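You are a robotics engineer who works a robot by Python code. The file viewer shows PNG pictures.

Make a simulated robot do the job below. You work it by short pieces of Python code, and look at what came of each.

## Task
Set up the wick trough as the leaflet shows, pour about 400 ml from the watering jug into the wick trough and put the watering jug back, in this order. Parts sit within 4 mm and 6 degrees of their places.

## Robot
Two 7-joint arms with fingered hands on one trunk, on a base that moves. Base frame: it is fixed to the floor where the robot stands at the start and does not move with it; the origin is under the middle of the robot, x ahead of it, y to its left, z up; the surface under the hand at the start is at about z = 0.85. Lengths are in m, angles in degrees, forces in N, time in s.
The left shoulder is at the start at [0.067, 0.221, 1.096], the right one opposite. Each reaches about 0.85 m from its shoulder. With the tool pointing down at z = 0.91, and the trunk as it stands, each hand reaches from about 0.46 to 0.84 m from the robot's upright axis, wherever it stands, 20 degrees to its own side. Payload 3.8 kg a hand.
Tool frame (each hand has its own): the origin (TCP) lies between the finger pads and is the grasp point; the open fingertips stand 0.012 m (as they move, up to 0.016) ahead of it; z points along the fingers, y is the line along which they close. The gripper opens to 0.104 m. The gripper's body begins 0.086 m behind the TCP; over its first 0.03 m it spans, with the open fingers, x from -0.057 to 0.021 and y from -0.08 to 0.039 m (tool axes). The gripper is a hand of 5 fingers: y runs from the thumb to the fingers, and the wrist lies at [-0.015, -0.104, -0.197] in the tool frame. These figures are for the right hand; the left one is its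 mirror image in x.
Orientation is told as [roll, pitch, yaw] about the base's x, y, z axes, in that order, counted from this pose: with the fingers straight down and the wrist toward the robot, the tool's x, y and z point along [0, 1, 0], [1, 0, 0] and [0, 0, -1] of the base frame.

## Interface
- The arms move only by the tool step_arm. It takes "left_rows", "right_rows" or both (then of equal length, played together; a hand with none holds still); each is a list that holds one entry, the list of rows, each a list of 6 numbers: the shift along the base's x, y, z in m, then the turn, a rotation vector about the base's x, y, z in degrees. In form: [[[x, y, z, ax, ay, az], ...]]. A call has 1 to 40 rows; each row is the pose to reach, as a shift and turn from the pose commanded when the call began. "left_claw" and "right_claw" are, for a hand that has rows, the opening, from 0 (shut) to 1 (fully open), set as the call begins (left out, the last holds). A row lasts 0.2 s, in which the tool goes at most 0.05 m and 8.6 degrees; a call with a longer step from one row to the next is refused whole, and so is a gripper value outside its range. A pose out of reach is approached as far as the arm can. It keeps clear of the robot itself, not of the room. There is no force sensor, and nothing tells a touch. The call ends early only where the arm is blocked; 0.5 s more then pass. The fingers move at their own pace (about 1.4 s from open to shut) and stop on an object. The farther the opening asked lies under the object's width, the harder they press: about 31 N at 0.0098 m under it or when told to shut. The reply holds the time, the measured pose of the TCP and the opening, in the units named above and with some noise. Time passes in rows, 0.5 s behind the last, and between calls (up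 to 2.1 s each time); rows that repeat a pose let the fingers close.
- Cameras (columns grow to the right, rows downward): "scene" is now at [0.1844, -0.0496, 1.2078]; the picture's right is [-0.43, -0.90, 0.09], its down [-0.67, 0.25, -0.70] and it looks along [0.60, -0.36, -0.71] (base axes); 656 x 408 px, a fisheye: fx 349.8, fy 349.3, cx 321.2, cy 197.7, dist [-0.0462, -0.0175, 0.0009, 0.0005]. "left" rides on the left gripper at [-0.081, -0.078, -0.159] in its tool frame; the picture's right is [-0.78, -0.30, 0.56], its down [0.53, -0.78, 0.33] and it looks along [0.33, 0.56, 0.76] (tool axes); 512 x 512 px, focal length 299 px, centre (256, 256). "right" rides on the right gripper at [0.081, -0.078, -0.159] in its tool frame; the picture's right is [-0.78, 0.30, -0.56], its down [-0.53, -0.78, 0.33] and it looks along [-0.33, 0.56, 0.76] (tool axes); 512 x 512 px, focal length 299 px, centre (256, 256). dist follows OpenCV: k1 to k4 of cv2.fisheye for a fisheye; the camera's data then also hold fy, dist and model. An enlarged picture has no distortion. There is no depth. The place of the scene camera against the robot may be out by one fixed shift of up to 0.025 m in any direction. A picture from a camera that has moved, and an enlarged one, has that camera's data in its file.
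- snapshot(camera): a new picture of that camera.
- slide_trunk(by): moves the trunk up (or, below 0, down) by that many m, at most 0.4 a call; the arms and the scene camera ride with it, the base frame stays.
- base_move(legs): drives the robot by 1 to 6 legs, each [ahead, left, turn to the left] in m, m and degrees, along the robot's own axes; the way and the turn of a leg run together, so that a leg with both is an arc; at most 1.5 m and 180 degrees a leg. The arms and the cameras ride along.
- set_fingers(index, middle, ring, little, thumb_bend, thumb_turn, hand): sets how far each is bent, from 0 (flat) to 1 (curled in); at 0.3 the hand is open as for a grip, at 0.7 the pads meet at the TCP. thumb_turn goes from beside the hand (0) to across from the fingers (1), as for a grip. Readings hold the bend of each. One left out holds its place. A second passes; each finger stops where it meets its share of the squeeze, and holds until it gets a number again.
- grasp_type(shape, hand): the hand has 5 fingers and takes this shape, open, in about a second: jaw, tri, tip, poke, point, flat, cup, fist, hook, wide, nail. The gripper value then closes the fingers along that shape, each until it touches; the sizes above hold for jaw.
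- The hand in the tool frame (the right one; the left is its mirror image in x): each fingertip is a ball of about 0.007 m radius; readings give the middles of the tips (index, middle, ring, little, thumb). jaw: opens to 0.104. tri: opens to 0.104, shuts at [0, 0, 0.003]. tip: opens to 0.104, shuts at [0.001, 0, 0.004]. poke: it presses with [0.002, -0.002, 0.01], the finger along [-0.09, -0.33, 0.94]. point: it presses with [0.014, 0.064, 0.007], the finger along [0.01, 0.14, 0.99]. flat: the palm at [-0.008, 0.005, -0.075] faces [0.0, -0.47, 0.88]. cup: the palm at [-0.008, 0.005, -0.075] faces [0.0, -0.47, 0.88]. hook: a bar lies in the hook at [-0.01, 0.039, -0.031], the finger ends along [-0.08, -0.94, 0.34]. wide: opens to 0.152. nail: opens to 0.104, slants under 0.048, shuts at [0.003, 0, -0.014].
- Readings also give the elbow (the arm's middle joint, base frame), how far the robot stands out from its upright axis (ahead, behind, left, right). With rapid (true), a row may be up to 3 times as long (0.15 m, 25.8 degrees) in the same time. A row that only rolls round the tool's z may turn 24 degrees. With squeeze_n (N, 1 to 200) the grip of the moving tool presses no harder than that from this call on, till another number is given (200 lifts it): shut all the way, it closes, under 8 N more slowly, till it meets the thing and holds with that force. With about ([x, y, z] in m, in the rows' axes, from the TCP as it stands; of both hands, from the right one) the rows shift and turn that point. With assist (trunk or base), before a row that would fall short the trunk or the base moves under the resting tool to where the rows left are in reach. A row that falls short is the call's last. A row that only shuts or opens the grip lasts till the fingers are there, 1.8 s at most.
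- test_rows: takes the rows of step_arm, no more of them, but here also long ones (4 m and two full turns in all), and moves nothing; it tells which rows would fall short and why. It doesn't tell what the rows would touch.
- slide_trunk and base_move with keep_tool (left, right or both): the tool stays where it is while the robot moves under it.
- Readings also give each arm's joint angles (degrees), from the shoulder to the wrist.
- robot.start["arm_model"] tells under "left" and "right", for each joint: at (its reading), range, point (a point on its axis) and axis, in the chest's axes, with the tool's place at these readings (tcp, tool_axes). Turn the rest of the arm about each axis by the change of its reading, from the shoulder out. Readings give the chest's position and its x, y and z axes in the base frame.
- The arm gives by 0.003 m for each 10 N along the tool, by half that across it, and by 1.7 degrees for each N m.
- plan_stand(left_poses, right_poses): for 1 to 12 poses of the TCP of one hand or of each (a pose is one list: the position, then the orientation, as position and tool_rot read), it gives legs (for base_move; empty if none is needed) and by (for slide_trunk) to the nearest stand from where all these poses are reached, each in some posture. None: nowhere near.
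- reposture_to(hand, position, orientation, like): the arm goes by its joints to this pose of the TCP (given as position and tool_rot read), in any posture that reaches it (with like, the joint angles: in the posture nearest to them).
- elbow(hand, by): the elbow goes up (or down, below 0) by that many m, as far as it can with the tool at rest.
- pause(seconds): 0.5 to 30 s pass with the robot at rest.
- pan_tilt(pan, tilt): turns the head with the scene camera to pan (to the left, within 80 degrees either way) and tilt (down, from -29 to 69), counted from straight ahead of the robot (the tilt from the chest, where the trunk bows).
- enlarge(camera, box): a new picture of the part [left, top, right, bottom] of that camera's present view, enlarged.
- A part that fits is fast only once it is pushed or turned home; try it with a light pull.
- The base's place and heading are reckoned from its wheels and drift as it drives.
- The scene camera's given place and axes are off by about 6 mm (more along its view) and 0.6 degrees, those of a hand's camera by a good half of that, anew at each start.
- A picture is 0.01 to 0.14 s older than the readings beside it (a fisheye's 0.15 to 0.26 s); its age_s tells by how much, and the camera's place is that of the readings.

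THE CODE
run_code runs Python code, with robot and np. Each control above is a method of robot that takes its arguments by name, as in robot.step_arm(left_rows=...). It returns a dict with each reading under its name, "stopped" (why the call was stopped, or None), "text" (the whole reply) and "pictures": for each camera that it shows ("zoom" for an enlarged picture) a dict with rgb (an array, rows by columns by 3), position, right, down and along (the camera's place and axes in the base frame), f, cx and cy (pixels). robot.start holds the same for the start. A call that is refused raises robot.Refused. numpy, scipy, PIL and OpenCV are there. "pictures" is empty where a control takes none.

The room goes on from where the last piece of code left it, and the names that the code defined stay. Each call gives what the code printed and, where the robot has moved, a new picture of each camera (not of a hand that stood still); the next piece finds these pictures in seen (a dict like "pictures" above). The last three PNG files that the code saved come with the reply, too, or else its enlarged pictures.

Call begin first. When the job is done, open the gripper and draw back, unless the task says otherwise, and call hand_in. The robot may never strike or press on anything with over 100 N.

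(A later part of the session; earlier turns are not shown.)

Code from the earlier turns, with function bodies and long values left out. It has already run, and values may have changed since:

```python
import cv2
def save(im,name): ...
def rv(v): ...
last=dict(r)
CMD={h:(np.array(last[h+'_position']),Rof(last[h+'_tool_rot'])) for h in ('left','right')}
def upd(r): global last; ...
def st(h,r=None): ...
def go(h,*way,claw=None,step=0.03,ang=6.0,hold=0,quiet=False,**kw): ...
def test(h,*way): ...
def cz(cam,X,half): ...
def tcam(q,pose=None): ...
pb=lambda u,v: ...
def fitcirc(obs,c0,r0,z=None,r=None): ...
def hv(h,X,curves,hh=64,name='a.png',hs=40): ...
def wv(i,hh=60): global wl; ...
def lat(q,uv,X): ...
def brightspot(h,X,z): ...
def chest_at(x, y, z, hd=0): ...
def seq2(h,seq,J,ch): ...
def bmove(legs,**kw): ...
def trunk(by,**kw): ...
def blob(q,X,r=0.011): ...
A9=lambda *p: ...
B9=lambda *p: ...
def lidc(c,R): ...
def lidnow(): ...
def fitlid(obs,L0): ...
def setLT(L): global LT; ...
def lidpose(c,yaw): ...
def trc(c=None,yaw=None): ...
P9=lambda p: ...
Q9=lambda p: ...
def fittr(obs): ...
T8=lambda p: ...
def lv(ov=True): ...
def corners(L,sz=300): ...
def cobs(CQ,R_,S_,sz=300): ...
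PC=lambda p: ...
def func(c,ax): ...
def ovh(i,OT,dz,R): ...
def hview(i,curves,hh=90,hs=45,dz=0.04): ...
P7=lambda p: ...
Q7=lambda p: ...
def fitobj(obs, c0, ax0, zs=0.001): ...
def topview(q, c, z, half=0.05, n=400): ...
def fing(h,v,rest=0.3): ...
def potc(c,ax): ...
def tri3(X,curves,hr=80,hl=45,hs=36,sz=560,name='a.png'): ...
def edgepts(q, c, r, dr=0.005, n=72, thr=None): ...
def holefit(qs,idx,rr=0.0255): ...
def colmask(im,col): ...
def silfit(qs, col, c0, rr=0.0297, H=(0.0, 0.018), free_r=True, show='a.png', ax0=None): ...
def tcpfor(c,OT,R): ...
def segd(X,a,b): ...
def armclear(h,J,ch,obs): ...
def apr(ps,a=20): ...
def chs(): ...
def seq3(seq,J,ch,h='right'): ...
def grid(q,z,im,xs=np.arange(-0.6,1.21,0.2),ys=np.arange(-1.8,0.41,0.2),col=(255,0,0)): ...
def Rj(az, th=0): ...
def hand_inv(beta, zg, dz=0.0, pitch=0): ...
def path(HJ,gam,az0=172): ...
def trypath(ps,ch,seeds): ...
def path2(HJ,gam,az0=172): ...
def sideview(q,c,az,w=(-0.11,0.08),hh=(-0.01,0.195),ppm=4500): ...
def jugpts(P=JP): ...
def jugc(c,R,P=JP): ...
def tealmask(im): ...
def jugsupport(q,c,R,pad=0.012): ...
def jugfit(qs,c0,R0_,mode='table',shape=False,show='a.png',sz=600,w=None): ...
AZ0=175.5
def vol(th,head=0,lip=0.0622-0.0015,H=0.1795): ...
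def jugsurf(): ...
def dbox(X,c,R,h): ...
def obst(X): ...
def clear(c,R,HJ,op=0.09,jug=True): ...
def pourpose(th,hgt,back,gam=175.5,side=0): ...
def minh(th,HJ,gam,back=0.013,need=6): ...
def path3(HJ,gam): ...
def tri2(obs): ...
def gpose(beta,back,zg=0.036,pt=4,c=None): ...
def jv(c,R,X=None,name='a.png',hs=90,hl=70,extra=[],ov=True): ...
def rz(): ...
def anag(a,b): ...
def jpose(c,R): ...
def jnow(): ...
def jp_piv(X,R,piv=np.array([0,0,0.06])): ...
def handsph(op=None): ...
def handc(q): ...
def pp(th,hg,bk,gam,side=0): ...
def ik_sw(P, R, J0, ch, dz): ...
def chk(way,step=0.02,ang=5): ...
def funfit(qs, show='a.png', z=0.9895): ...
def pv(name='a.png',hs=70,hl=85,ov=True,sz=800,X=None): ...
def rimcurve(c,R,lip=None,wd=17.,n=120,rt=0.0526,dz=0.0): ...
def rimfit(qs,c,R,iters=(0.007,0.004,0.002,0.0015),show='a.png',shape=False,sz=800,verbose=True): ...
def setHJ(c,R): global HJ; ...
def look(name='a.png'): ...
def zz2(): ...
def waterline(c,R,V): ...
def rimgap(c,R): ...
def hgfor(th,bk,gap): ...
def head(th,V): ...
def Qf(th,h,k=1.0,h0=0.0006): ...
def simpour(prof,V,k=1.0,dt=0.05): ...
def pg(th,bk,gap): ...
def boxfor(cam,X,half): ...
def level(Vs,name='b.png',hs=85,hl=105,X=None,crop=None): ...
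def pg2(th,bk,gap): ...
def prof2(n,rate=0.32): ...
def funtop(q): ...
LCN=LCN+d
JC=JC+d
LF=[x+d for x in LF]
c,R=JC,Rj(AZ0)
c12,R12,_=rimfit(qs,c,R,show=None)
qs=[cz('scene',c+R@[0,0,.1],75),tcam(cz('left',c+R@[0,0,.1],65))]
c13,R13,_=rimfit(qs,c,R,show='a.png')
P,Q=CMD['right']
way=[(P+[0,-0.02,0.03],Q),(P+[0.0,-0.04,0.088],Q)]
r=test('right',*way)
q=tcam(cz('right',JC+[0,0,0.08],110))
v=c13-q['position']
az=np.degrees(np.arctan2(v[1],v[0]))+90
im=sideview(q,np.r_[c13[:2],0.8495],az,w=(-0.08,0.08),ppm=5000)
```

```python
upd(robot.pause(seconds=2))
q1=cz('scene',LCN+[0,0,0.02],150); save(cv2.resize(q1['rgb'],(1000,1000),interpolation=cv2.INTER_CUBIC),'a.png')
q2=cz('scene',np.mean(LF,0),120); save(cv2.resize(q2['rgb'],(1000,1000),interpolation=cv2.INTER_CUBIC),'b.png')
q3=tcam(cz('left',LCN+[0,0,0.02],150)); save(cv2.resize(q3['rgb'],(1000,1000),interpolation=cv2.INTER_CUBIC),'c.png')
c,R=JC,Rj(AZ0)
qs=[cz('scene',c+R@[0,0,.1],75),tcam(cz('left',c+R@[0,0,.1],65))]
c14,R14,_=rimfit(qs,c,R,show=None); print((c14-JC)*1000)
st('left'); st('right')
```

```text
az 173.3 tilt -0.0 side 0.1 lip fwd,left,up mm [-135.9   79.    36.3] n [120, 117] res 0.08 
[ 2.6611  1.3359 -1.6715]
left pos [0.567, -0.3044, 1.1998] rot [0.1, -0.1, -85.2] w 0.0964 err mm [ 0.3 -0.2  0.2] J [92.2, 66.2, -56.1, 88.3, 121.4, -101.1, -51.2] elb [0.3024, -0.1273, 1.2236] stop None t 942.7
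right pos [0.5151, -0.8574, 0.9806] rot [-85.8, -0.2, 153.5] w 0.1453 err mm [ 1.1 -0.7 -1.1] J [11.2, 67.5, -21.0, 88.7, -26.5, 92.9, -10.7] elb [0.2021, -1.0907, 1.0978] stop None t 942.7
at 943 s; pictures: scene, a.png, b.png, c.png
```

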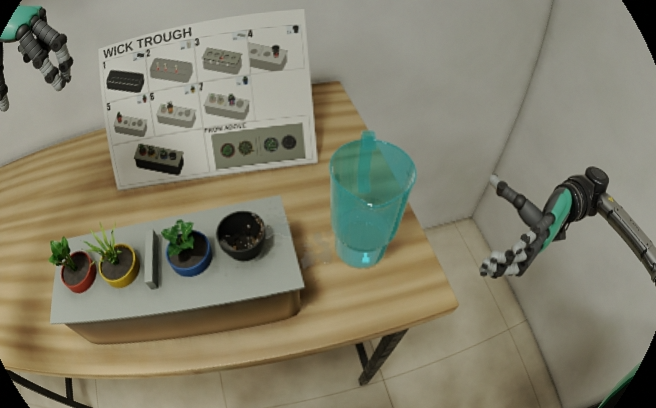

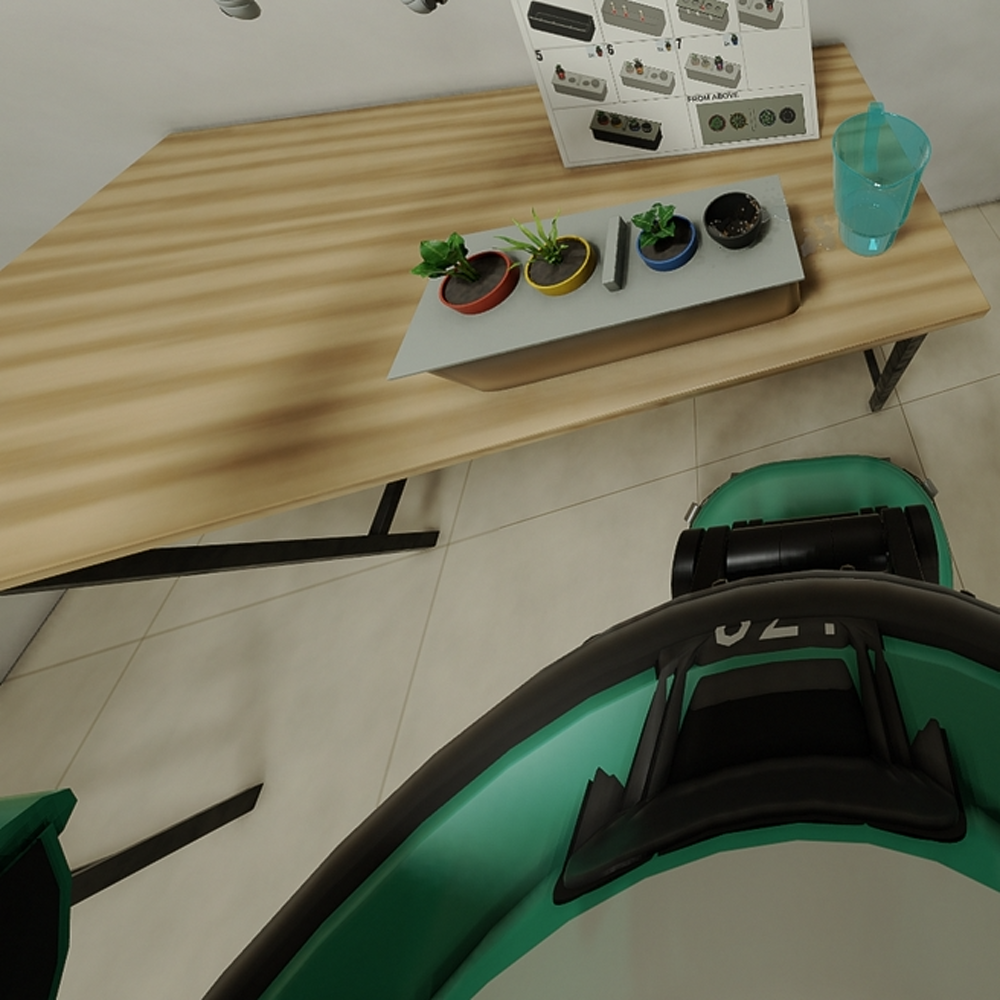

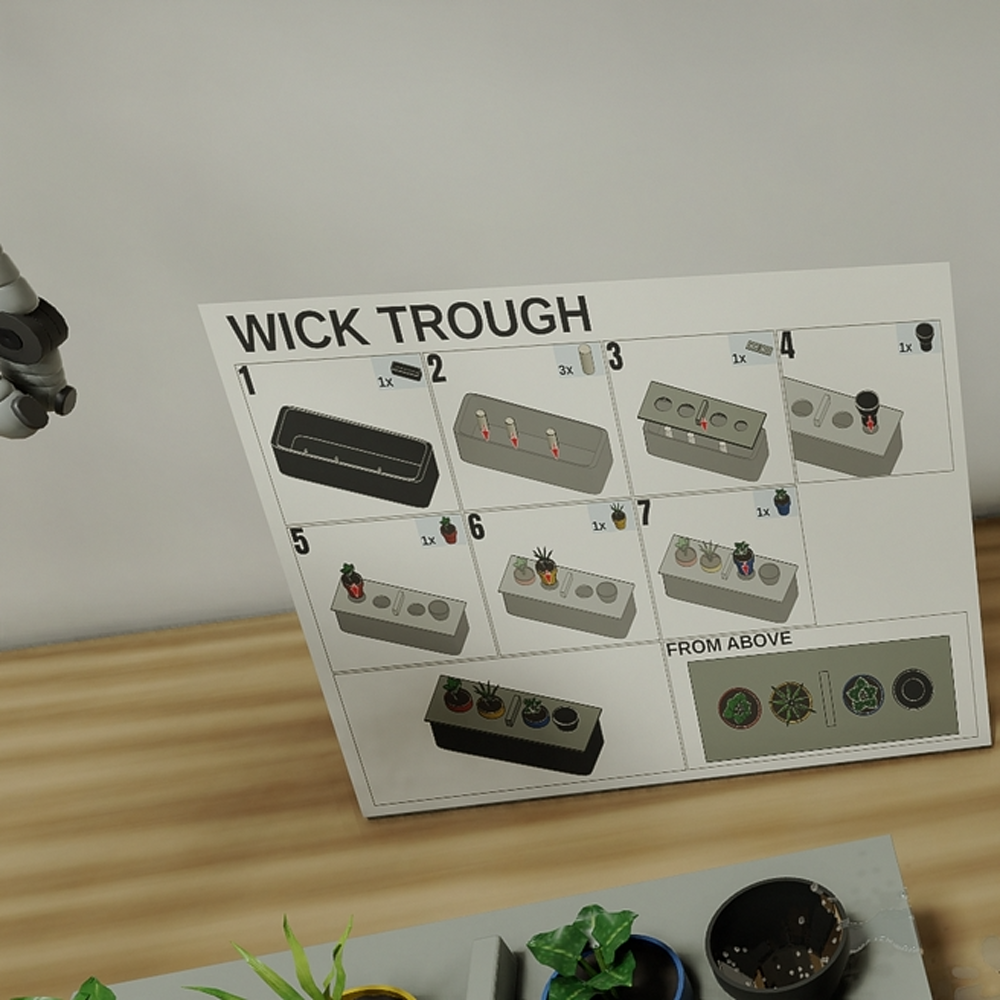

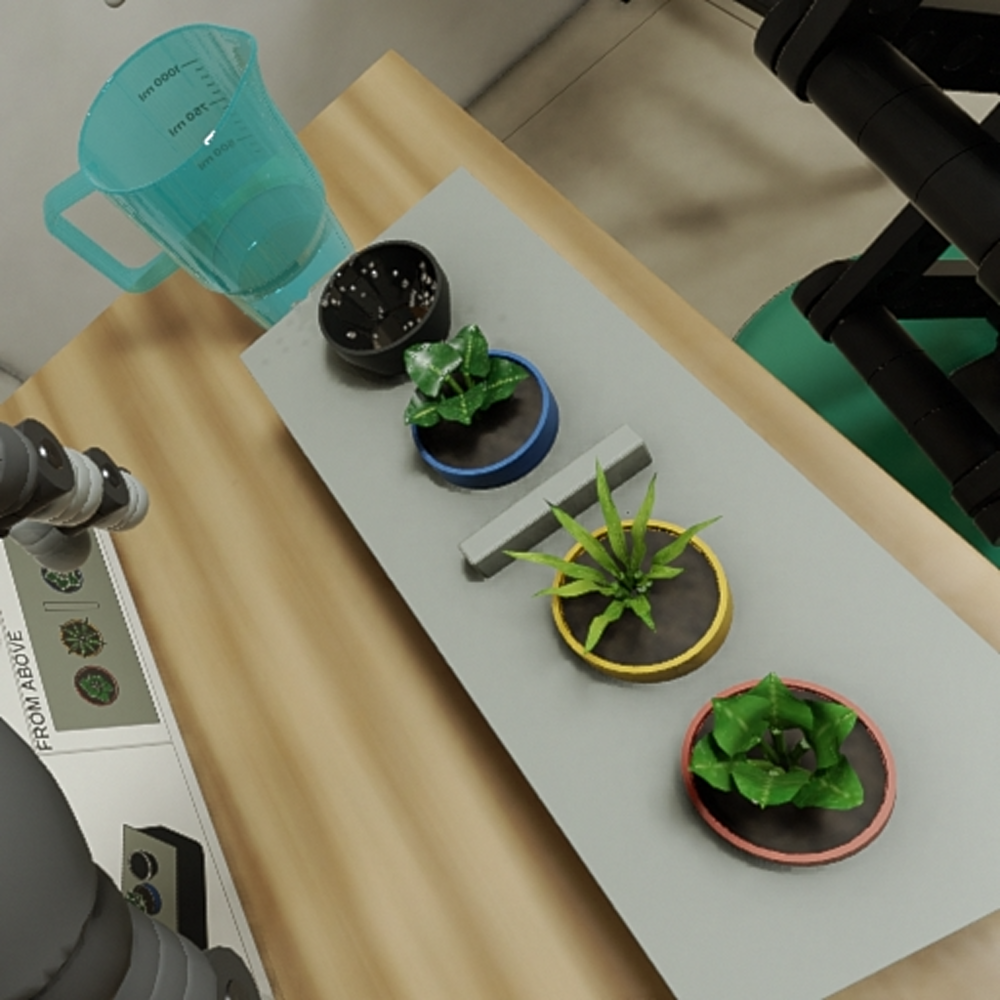

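Request:
hand_in()

```text
Handed in.
```

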